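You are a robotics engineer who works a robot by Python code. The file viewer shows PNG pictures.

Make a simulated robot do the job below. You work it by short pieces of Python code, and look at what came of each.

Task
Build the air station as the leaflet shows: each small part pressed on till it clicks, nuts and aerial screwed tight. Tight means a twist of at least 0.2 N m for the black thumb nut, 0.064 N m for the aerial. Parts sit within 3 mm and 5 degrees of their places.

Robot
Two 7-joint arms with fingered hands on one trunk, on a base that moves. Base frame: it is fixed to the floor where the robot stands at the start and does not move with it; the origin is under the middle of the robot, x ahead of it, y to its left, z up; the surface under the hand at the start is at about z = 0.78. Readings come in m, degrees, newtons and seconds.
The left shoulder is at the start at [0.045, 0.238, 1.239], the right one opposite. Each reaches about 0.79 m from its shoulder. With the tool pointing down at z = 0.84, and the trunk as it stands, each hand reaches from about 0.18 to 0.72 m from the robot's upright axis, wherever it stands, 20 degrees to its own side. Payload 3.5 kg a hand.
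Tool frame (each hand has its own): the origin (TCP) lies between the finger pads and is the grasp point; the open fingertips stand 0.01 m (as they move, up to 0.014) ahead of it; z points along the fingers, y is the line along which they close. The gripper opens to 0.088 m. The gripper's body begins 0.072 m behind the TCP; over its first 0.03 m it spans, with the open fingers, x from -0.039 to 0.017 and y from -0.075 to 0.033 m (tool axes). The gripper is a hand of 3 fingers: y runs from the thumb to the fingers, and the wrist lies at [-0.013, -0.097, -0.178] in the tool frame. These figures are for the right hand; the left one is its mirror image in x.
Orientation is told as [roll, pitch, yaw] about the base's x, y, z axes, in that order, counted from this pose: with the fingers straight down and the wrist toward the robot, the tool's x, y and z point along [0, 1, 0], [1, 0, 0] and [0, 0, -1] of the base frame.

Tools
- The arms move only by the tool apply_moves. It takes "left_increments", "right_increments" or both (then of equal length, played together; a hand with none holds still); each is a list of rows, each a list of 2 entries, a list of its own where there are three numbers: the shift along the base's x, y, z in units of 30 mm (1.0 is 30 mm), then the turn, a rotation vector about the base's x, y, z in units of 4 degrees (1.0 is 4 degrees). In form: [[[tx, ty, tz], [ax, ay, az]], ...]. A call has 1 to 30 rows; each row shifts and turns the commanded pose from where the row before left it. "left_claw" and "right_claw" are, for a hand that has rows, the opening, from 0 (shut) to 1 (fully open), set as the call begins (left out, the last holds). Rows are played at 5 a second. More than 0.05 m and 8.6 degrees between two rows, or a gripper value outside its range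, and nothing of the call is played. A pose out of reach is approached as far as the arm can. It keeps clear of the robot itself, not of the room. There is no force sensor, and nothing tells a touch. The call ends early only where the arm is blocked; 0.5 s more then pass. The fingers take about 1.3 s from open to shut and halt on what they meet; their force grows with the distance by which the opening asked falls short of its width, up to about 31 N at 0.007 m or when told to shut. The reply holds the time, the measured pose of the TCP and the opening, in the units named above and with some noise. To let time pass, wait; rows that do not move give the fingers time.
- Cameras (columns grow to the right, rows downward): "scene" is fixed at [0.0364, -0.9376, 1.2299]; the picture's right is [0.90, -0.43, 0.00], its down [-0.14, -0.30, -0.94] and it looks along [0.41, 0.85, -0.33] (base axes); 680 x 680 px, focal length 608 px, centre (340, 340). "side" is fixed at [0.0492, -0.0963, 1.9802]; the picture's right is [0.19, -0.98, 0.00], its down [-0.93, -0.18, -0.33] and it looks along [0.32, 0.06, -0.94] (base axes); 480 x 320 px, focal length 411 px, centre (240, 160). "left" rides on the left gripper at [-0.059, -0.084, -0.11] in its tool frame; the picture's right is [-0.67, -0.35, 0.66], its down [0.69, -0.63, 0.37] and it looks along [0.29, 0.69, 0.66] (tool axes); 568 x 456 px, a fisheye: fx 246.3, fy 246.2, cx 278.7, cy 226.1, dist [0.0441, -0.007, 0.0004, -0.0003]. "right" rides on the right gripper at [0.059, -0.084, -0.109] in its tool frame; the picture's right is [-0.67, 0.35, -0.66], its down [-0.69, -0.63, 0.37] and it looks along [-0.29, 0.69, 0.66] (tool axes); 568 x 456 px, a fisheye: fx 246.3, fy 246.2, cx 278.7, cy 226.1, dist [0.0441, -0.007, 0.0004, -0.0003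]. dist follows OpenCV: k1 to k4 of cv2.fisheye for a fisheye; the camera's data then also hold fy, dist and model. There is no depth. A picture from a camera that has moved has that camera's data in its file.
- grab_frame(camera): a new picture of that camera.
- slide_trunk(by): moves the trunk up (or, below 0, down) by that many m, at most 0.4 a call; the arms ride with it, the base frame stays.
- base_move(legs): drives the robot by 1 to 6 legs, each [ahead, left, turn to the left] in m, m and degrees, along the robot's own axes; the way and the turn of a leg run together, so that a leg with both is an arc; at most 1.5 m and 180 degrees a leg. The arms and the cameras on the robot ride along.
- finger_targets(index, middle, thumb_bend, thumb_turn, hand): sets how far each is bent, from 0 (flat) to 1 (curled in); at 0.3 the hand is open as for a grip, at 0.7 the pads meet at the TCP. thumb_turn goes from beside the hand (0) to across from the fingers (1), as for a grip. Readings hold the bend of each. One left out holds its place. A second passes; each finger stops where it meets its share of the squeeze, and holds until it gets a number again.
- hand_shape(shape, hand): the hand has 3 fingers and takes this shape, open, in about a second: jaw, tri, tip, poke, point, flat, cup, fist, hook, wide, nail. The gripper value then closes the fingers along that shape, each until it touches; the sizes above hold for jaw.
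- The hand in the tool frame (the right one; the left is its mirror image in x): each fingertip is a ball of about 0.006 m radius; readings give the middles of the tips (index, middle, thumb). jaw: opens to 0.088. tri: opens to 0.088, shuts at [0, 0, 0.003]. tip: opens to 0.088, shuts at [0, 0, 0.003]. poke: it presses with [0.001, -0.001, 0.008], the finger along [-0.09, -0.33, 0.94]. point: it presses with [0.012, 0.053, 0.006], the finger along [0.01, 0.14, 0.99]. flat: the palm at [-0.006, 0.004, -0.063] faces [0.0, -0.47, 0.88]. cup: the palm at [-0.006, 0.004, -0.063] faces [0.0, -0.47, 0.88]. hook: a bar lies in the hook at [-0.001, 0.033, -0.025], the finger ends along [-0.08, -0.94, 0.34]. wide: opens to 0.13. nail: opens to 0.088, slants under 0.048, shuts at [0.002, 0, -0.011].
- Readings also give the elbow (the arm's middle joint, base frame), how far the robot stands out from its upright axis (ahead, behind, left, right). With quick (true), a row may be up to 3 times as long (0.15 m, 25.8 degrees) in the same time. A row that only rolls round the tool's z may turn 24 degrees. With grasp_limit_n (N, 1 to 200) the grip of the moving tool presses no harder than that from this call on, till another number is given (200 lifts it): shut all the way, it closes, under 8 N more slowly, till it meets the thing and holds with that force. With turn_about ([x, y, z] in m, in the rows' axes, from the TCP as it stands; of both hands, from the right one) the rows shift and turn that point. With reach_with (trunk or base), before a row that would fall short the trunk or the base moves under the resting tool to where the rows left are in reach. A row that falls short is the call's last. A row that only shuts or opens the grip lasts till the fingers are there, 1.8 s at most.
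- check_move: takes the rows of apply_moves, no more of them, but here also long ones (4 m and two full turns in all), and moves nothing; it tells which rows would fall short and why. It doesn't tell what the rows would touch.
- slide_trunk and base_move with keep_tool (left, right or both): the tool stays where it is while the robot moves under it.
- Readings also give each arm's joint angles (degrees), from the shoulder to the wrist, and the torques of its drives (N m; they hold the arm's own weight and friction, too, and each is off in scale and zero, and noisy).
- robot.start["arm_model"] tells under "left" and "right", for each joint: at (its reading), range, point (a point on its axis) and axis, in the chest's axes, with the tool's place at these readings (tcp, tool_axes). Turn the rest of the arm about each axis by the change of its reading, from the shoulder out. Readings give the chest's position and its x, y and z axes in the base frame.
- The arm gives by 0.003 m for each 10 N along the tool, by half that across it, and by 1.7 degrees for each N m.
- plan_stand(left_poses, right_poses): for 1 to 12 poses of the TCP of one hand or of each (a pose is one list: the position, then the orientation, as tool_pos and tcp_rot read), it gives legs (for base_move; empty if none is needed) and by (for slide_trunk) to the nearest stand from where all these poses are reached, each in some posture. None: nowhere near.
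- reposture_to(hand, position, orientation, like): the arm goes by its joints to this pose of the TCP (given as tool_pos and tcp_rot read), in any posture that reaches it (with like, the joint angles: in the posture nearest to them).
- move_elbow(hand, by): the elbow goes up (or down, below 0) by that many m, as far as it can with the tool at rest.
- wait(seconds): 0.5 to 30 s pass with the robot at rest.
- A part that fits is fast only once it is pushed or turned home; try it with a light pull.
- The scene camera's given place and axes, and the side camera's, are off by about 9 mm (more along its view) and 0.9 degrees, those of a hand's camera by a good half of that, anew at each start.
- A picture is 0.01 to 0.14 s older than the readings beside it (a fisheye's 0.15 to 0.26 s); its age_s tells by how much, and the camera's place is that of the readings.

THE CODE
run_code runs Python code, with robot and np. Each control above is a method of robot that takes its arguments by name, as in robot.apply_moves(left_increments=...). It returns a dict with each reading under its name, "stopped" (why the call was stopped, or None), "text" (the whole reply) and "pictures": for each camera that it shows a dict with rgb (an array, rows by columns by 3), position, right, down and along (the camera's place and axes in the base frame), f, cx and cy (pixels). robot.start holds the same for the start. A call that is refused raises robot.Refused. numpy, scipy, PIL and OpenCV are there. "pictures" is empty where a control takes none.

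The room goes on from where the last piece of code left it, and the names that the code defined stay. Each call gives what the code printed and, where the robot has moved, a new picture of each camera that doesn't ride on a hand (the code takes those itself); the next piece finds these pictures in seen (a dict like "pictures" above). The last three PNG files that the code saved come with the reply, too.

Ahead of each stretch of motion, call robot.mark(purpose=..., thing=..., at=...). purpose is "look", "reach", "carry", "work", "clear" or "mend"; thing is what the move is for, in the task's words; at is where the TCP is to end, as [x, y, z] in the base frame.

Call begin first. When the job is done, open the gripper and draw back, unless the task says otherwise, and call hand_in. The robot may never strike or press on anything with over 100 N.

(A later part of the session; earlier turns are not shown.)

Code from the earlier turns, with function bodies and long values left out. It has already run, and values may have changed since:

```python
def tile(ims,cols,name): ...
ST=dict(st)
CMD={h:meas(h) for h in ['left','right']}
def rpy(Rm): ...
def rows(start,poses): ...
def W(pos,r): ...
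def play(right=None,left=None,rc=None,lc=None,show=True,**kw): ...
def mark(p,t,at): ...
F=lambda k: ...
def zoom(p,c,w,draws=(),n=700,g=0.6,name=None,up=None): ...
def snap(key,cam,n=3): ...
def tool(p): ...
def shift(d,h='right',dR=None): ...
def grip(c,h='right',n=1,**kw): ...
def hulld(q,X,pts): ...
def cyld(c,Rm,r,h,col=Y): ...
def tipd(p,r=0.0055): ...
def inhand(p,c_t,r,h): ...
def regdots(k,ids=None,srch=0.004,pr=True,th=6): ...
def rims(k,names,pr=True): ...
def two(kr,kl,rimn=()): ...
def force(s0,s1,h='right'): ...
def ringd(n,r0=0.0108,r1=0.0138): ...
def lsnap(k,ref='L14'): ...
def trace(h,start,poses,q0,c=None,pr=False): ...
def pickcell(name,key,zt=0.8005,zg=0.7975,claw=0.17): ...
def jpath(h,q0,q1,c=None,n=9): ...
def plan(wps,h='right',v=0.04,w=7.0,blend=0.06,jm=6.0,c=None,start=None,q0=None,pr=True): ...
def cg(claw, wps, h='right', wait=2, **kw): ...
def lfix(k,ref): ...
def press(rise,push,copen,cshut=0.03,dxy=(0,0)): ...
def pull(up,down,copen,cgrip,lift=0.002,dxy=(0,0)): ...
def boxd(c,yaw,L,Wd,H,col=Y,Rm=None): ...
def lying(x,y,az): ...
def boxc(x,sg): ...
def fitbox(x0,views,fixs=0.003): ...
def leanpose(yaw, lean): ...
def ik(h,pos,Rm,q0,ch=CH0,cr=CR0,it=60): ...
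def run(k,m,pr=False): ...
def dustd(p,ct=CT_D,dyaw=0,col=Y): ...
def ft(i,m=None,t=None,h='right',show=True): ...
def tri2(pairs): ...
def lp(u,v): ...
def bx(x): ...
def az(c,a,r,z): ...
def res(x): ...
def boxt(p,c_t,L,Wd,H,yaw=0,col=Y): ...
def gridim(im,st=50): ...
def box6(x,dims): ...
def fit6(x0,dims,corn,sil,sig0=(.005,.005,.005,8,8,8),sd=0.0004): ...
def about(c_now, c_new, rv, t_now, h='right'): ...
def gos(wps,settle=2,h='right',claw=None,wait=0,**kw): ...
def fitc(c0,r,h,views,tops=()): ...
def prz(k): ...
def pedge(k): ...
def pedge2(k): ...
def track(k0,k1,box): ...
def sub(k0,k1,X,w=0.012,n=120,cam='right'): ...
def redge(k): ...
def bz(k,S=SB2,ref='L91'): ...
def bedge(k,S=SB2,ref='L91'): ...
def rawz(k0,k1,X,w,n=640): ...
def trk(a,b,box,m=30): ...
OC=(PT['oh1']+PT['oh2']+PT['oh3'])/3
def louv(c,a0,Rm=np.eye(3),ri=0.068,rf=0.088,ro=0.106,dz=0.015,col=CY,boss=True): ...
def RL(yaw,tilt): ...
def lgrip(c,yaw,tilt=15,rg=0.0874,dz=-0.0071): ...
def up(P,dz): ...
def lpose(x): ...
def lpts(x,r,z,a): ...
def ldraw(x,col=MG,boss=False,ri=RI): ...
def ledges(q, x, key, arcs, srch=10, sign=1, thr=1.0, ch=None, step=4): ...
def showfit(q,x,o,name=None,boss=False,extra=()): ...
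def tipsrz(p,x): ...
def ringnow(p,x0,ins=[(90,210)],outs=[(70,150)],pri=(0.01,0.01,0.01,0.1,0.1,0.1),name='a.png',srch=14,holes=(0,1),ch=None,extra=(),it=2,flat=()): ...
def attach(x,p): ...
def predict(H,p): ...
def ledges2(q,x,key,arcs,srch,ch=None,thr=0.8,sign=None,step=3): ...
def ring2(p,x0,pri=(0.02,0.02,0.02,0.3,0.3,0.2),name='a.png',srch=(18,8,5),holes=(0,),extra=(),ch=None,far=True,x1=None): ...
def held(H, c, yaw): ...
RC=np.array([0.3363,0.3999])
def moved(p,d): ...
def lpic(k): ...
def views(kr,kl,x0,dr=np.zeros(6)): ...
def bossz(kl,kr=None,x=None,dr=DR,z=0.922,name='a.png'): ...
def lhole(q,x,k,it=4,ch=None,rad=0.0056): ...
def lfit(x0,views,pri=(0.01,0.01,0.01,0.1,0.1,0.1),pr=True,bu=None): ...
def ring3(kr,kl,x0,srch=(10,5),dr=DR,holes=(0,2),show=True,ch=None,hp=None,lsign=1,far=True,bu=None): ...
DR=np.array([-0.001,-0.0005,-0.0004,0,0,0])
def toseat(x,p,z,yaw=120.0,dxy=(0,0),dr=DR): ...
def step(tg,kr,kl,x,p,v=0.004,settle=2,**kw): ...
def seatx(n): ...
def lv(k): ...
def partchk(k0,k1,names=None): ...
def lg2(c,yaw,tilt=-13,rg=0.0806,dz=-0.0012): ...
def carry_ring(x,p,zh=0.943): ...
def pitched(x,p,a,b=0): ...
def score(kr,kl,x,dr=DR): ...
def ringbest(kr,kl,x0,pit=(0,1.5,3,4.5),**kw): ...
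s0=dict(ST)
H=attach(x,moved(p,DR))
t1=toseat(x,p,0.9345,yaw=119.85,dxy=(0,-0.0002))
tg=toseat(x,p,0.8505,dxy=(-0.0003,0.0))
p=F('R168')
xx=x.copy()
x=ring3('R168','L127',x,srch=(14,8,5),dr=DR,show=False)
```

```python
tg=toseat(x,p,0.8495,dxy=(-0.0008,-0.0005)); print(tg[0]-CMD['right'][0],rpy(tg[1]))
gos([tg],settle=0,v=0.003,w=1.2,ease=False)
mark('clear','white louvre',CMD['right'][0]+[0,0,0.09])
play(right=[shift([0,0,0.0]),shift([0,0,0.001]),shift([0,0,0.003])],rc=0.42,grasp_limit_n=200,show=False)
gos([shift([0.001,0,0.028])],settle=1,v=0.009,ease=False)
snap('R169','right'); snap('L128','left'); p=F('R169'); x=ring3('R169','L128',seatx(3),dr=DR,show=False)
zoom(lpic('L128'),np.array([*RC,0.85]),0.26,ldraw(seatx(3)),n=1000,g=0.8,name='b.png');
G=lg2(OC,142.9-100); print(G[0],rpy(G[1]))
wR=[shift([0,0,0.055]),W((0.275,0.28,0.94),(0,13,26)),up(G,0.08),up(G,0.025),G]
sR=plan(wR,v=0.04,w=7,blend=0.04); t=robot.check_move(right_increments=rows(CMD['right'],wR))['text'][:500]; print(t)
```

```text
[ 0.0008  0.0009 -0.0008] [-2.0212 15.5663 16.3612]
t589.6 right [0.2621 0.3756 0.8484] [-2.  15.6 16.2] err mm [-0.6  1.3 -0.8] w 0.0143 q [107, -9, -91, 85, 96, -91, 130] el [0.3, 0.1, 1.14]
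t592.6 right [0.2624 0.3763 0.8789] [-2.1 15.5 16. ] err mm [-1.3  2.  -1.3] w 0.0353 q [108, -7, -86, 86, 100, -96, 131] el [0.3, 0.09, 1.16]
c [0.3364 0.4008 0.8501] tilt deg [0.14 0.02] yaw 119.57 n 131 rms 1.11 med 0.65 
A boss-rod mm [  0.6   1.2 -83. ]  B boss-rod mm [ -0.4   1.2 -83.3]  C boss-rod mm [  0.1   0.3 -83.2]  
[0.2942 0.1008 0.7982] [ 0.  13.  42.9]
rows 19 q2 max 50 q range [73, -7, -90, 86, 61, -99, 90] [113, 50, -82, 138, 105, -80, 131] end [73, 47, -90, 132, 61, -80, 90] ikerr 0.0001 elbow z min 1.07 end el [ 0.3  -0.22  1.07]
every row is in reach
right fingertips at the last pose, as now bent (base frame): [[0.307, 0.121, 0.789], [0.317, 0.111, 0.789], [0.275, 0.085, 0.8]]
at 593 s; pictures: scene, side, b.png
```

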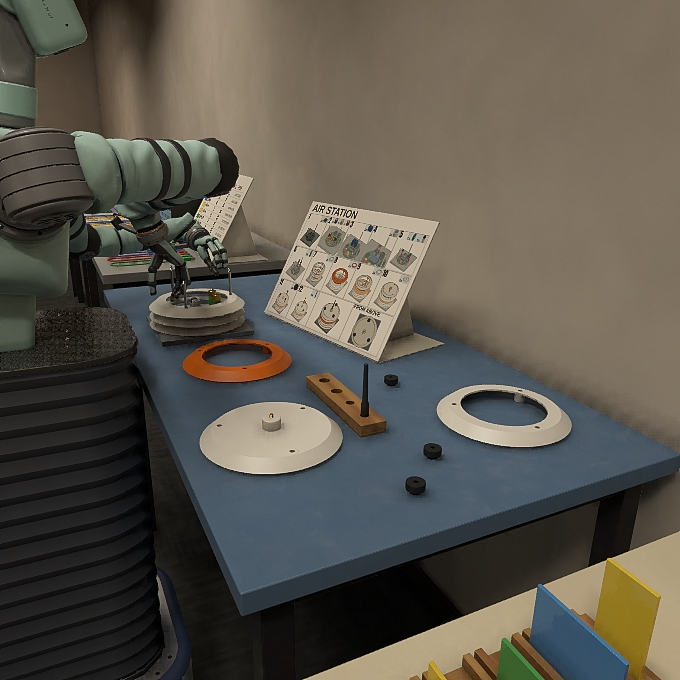

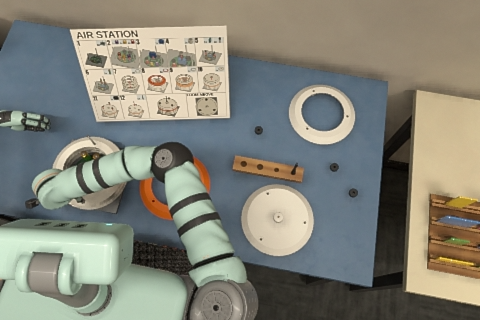

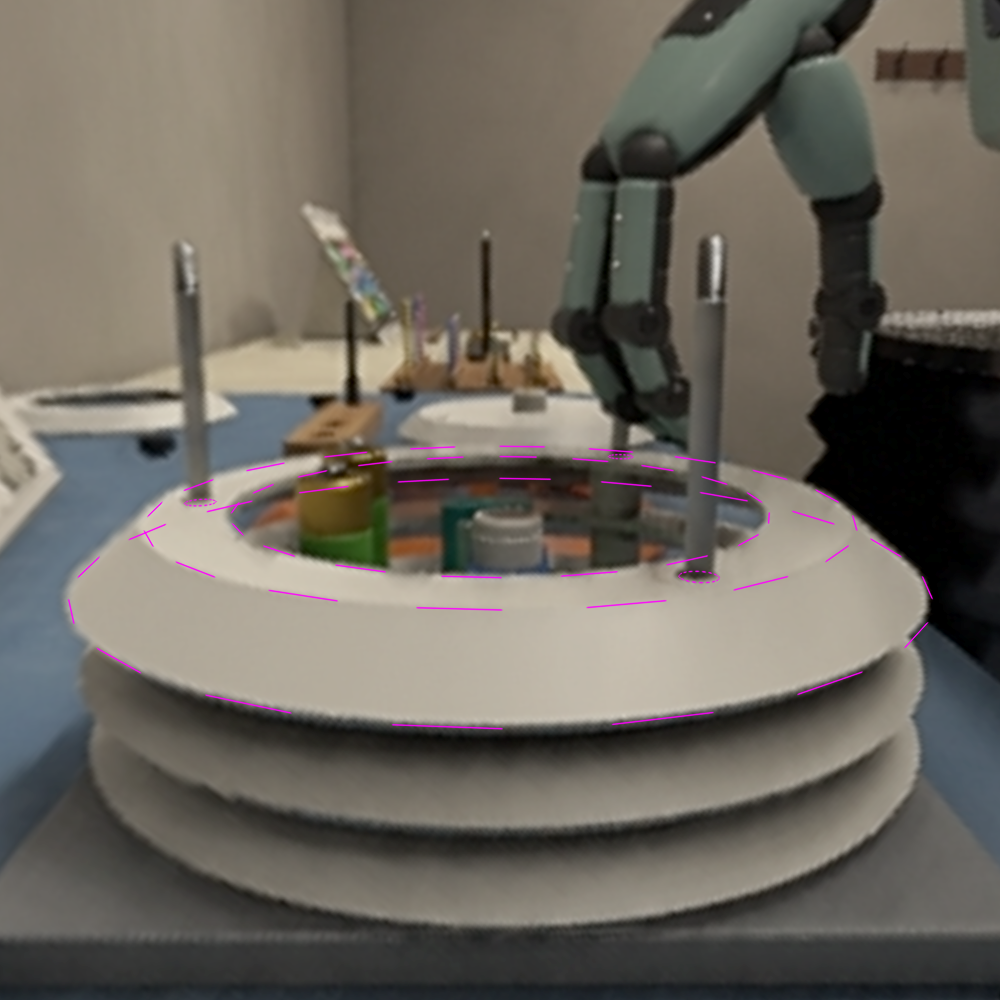

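```python
wR=[shift([0,0,0.06]),W((0.275,0.28,0.945),(0,13,26)),up(G,0.085),up(G,0.027)]
sR=plan(wR,v=0.04,w=7,blend=0.03)
mark('reach','orange louvre',G[0])
play(right=sR+[sR[-1]]*2); snap('R170','right'); p=F('R170')
xo=np.array([*OC,0,0,np.radians(142.9)])
zoom(p,0.45*xo[:3]+0.55*tool(p)[0],0.28,ldraw(xo),n=1200,g=0.8,name='a.png');
```

```text
rows 18 q2 max 50 q range [75, -7, -88, 86, 66, -99, 91] [113, 50, -81, 138, 106, -82, 131] end [75, 49, -88, 135, 66, -82, 91] ikerr 0.0001 elbow z min 1.08 end el [ 0.31 -0.22  1.08]
t596.7 right [0.2928 0.1012 0.8234] [ 0.2 13.2 42.5] err mm [-1.4  0.4 -1.8] w 0.0354 q [78, 48, -91, 135, 66, -81, 94] el [0.31, -0.22, 1.09]
at 597 s; pictures: scene, side, a.png
```

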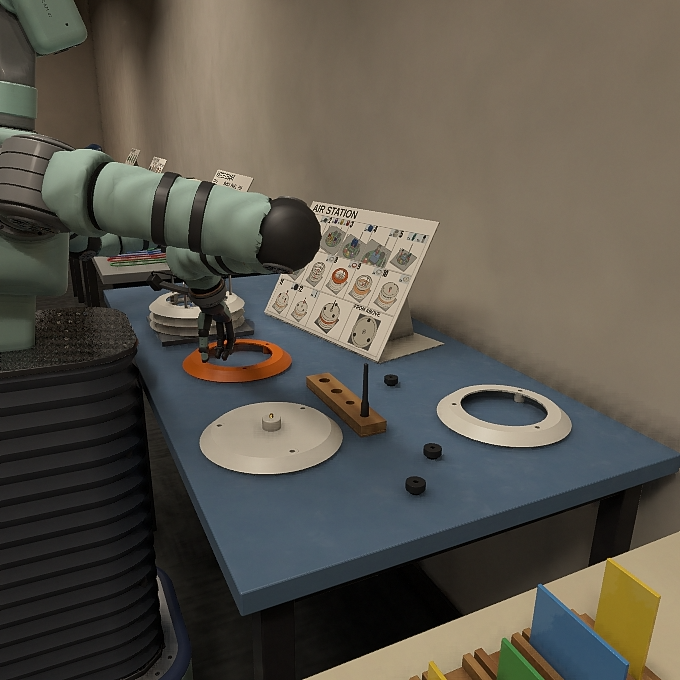

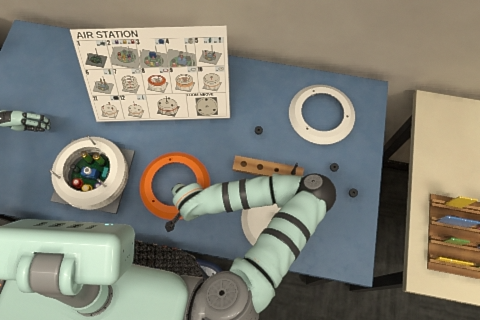

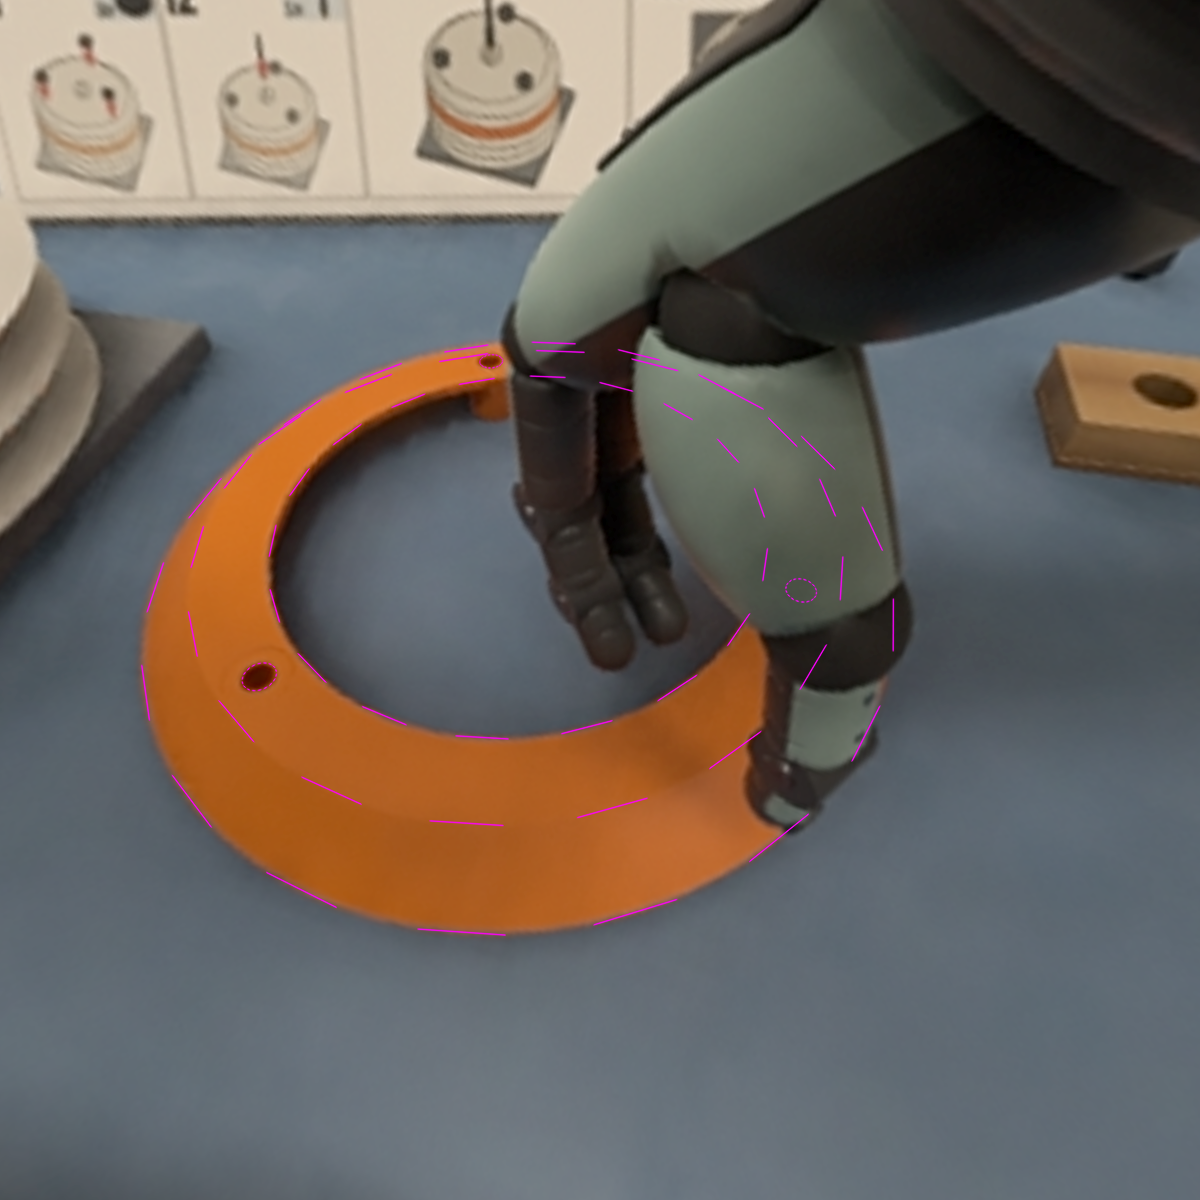

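```python
x=ring2(p,xo,ch=(1,0,0),name='b.png')
G=lg2(x[:3],np.degrees(x[5])-100); t=tool(p)[0]; print(G[0]-t, tipsrz(p,x))
d=G[0]-t; d[2]=-(tipsrz(p,x)[0][1]+10.0)/1000; print(d)
gos([shift(d)],settle=2,v=0.009,ease=False); snap('R171','right'); p=F('R171'); x=ring2(p,x,ch=(1,0,0))
```

```text
c [0.3544 0.1554 0.7987] tilt deg [ 0.25 -0.21] yaw 142.99 n 92 rms 0.37 med 0.15 
tips r,z,az [[59.5, 16.5, 72.5], [59.2, 16.7, 86.4], [108.2, 28.0, 78.5]]
[ 0.0022 -0.0002 -0.0258] [[59.5, 16.5, 72.5], [59.2, 16.7, 86.4], [108.2, 28.0, 78.5]]
[ 0.0022 -0.0002 -0.0265]
t598.0 right [0.2963 0.1018 0.7968] [ 0.2 13.2 42.2] err mm [-0.1  1.2 -1.9] w 0.0354 q [75, 46, -92, 132, 61, -79, 92] el [0.31, -0.22, 1.07]
c [0.3553 0.1557 0.7993] tilt deg [ 0.21 -0.19] yaw 142.89 n 92 rms 0.39 med 0.14 
tips r,z,az [[58.1, -9.8, 74.7], [58.4, -9.6, 88.8], [107.1, 1.7, 79.7]]
at 598 s; pictures: scene, side, b.png, a.png
```

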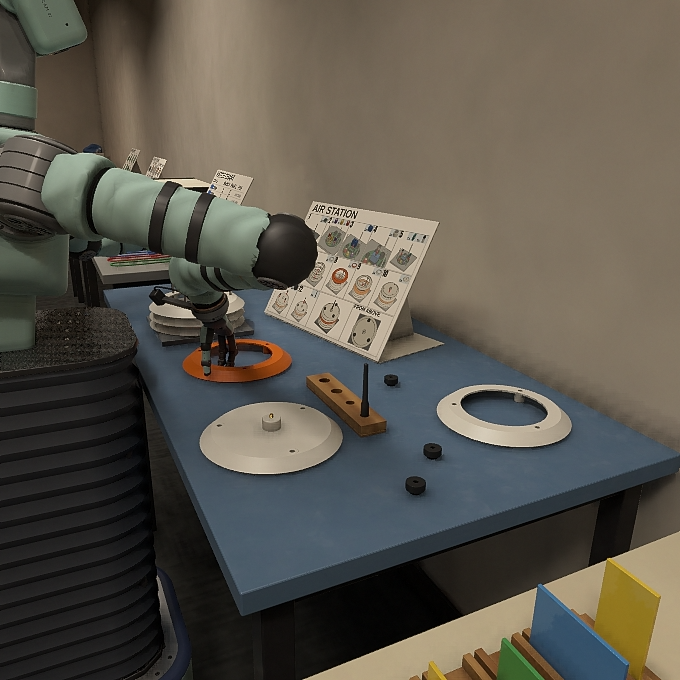

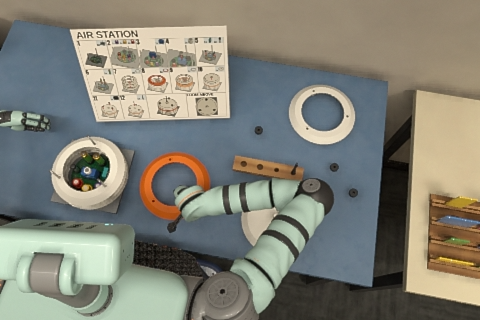

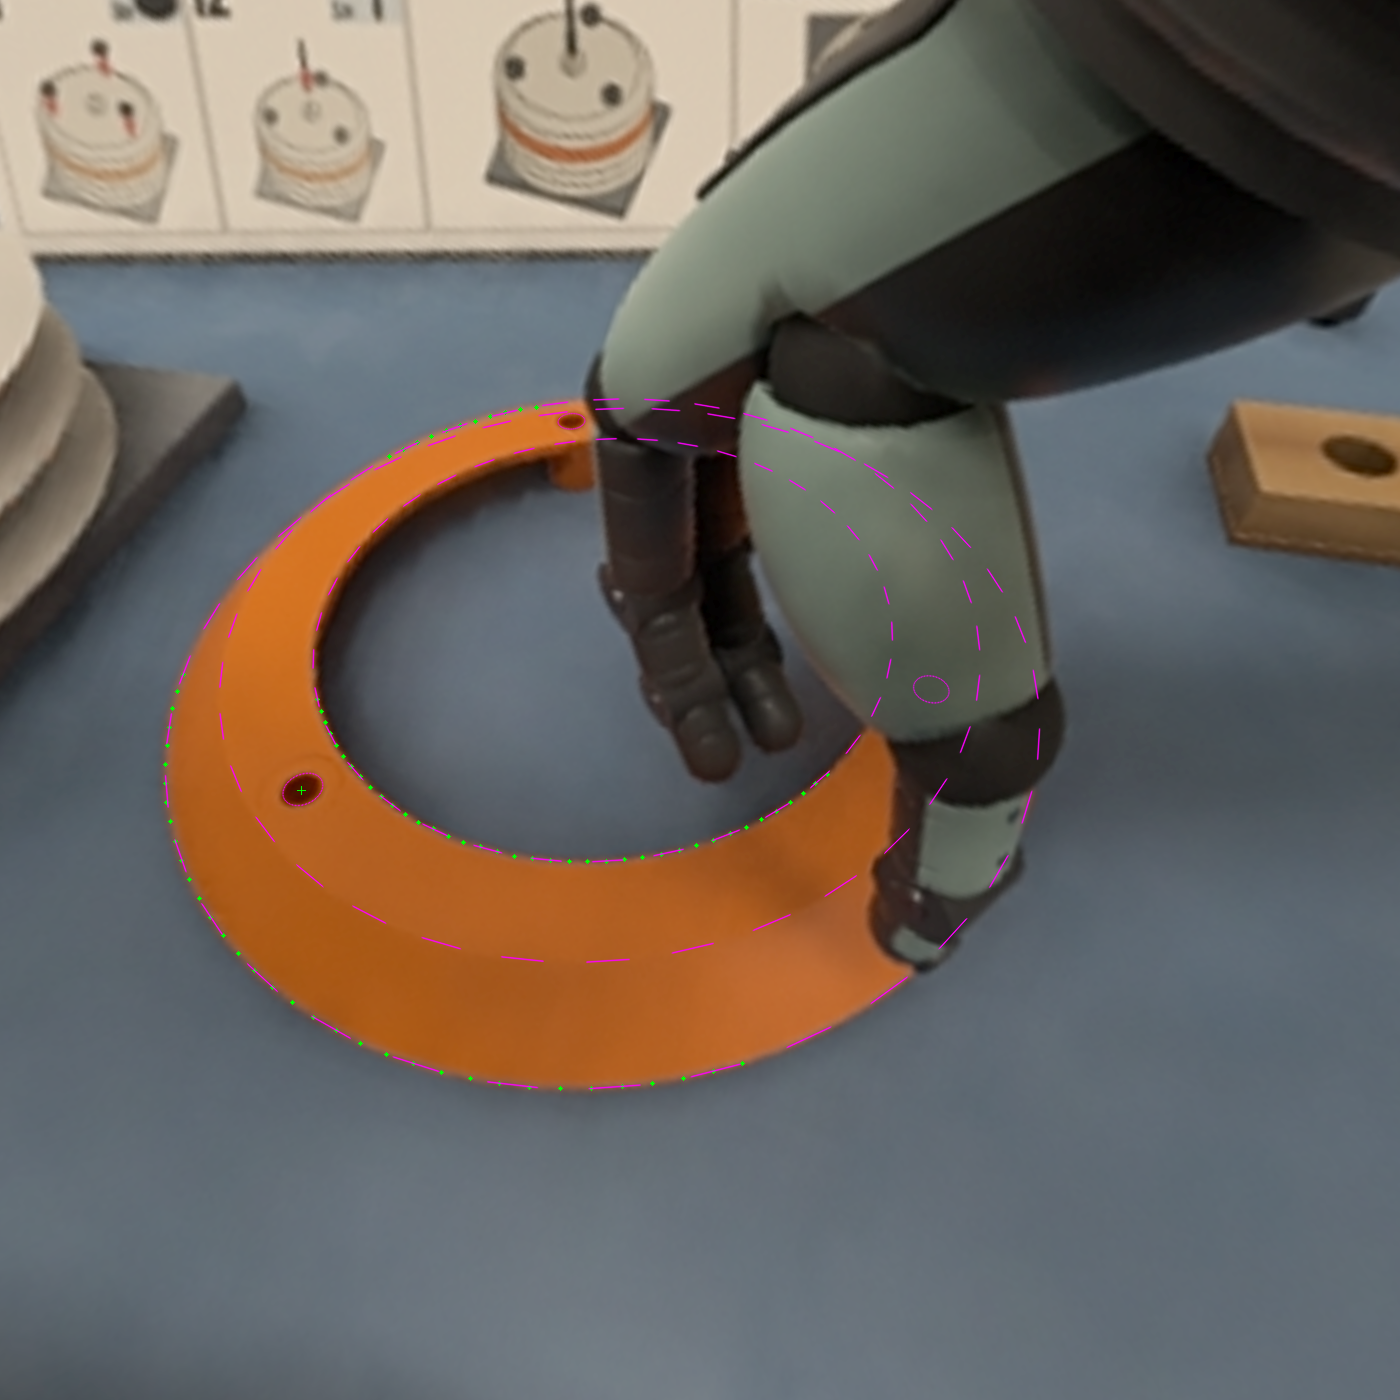

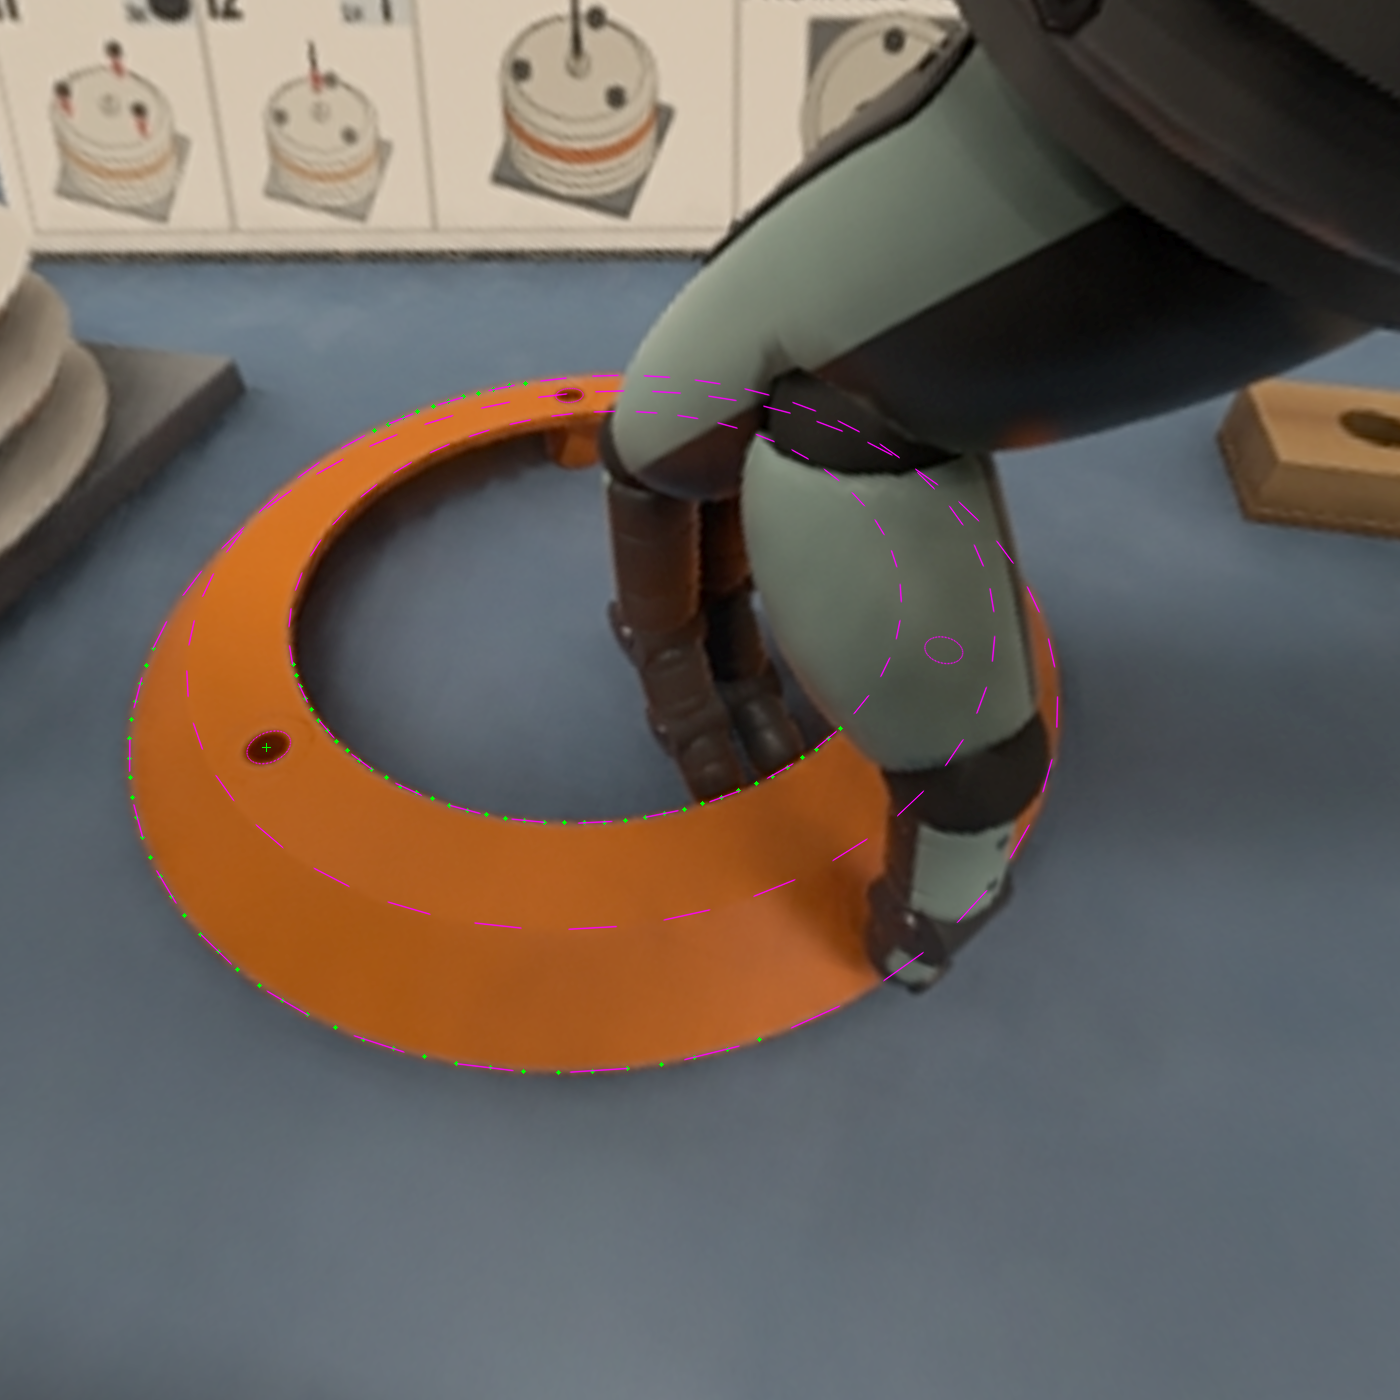

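```python
grip(0.0,grasp_limit_n=3.5)
mark('carry','orange louvre',(0.262,0.372,0.944))
gos([shift([0,0,0.014])],settle=2,v=0.006,ease=False)
snap('R172','right'); p=F('R172'); x0=x.copy(); x0[2]+=0.012; x=ring2(p,x0,srch=(25,14,8,5),ch=(1,0,0))
```

```text
t599.4 right [0.2962 0.1018 0.7966] [ 0.2 13.3 42.3] err mm [-0.2  1.2 -2.1] w 0.0172 q [75, 46, -92, 132, 61, -79, 92] el [0.31, -0.22, 1.07]
t600.5 right [0.2961 0.1018 0.8123] [ 0.2 13.4 42.4] err mm [-0.3  1.2 -0.4] w 0.0173 q [77, 47, -91, 133, 64, -80, 93] el [0.31, -0.22, 1.08]
c [0.3557 0.1564 0.8129] tilt deg [-1.68 -1.44] yaw 143.23 n 91 rms 0.43 med 0.15 
tips r,z,az [[67.3, -6.7, 75.1], [69.4, -7.1, 86.3], [94.9, 1.0, 79.4]]
at 601 s; pictures: scene, side, a.png
```

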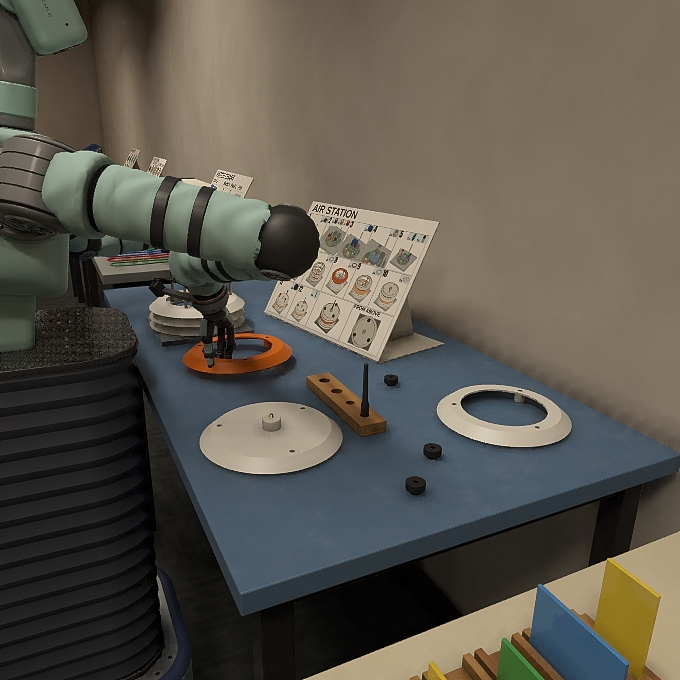

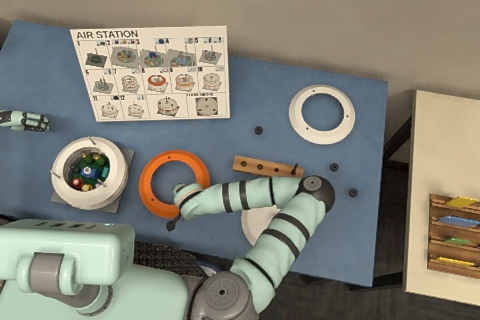

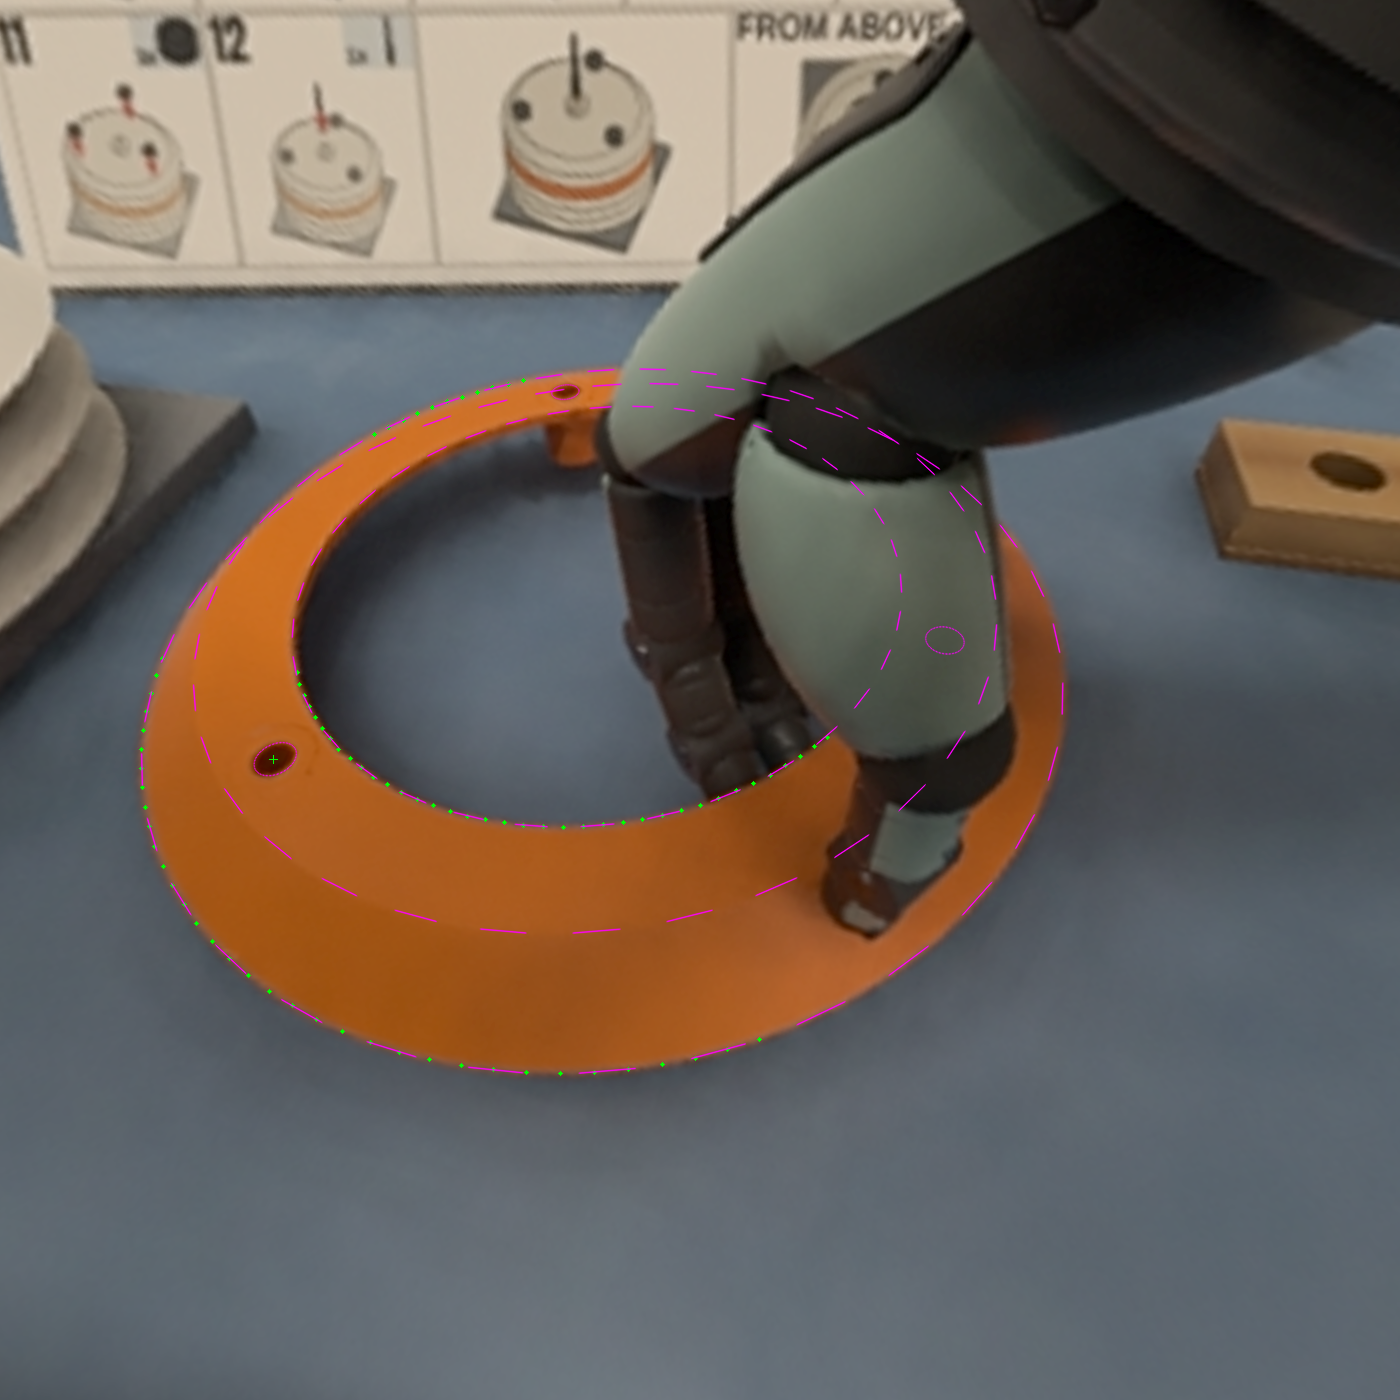

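```python
H=attach(pitched(x,p,1.5),p); y_=np.degrees(x[5]); e=np.array([-0.0005,0.002,-0.002])
wR=[held(H,(x[0],x[1],0.955),y_-5),held(H,(RC[0]-e[0],RC[1]-e[1]-0.02,0.962),120),held(H,(RC[0]-e[0],RC[1]-e[1],0.943-e[2]),120)]
sR=plan(wR,v=0.03,w=5,blend=0.03); t=robot.check_move(right_increments=rows(CMD['right'],wR))['text'][:160]; print(t)
cs=np.array([s[0]+s[1]@H[1].T@H[0] if False else s[0] for s in sR]); print(cs.round(3))
if t.startswith('every'):
    mark('carry','orange louvre',sR[-1][0])
    play(right=sR+[sR[-1]]*2)
    snap('R173','right'); snap('L129','left'); p=F('R173'); CHO=(1,0,-1)
    x=predict(H,moved(p,DR)); x=ringbest('R173','L129',x,pit=(-2,-1,0,1.5,3),dr=DR,ch=(1,0,0) if False else CHO); x=ring3('R173','L129',x,srch=(6,4),dr=DR,ch=CHO); bossz('L129','R173',x,dr=DR,z=0.922)
```

```text
rows 18 q2 max 53 q range [77, 1, -91, 94, 64, -91, 92] [118, 53, -81, 140, 106, -80, 130] end [117, 1, -83, 94, 104, -90, 129] ikerr 0.0000 elbow z min 1.09 end el [0.31 0.07 1.21]
every row is in reach
right fingertips at the last pose, as now bent (base frame): [[0.271, 0.382, 0.937], [0.275, 0.368, 0.937], [0.246, 0.368, 0.945]]
[[0.296 0.101 0.825]
 [0.295 0.102 0.848]
 [0.294 0.103 0.873]
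 [0.293 0.105 0.898]
 [0.292 0.106 0.922]
 [0.291 0.111 0.943]
 [0.289 0.127 0.954]
 [0.286 0.151 0.956]
 [0.282 0.177 0.956]
 [0.279 0.204 0.957]
 [0.275 0.232 0.958]
 [0.272 0.26  0.959]
 [0.268 0.287 0.96 ]
 [0.265 0.311 0.96 ]
 [0.262 0.335 0.96 ]
 [0.26  0.355 0.956]
 [0.26  0.365 0.949]
 [0.26  0.371 0.944]]
t604.6 right [0.261  0.3721 0.9443] [ 2.5 15.1 19.6] err mm [ 0.8  0.9 -0. ] w 0.017 q [117, 1, -83, 94, 105, -90, 129] el [0.31, 0.07, 1.21]
best (72, -1)
c [0.3365 0.4    0.944 ] tilt deg [-0.78  0.44] yaw 120.57 n 118 rms 0.89 med 0.33 
A boss-rod mm [-0.6 -0.6 10.1]  B boss-rod mm [ 0.8 -0.6 12. ]  C boss-rod mm [ 0.1  0.6 10.1]
at 605 s; pictures: scene, side, b.png, c.png, a.png
```

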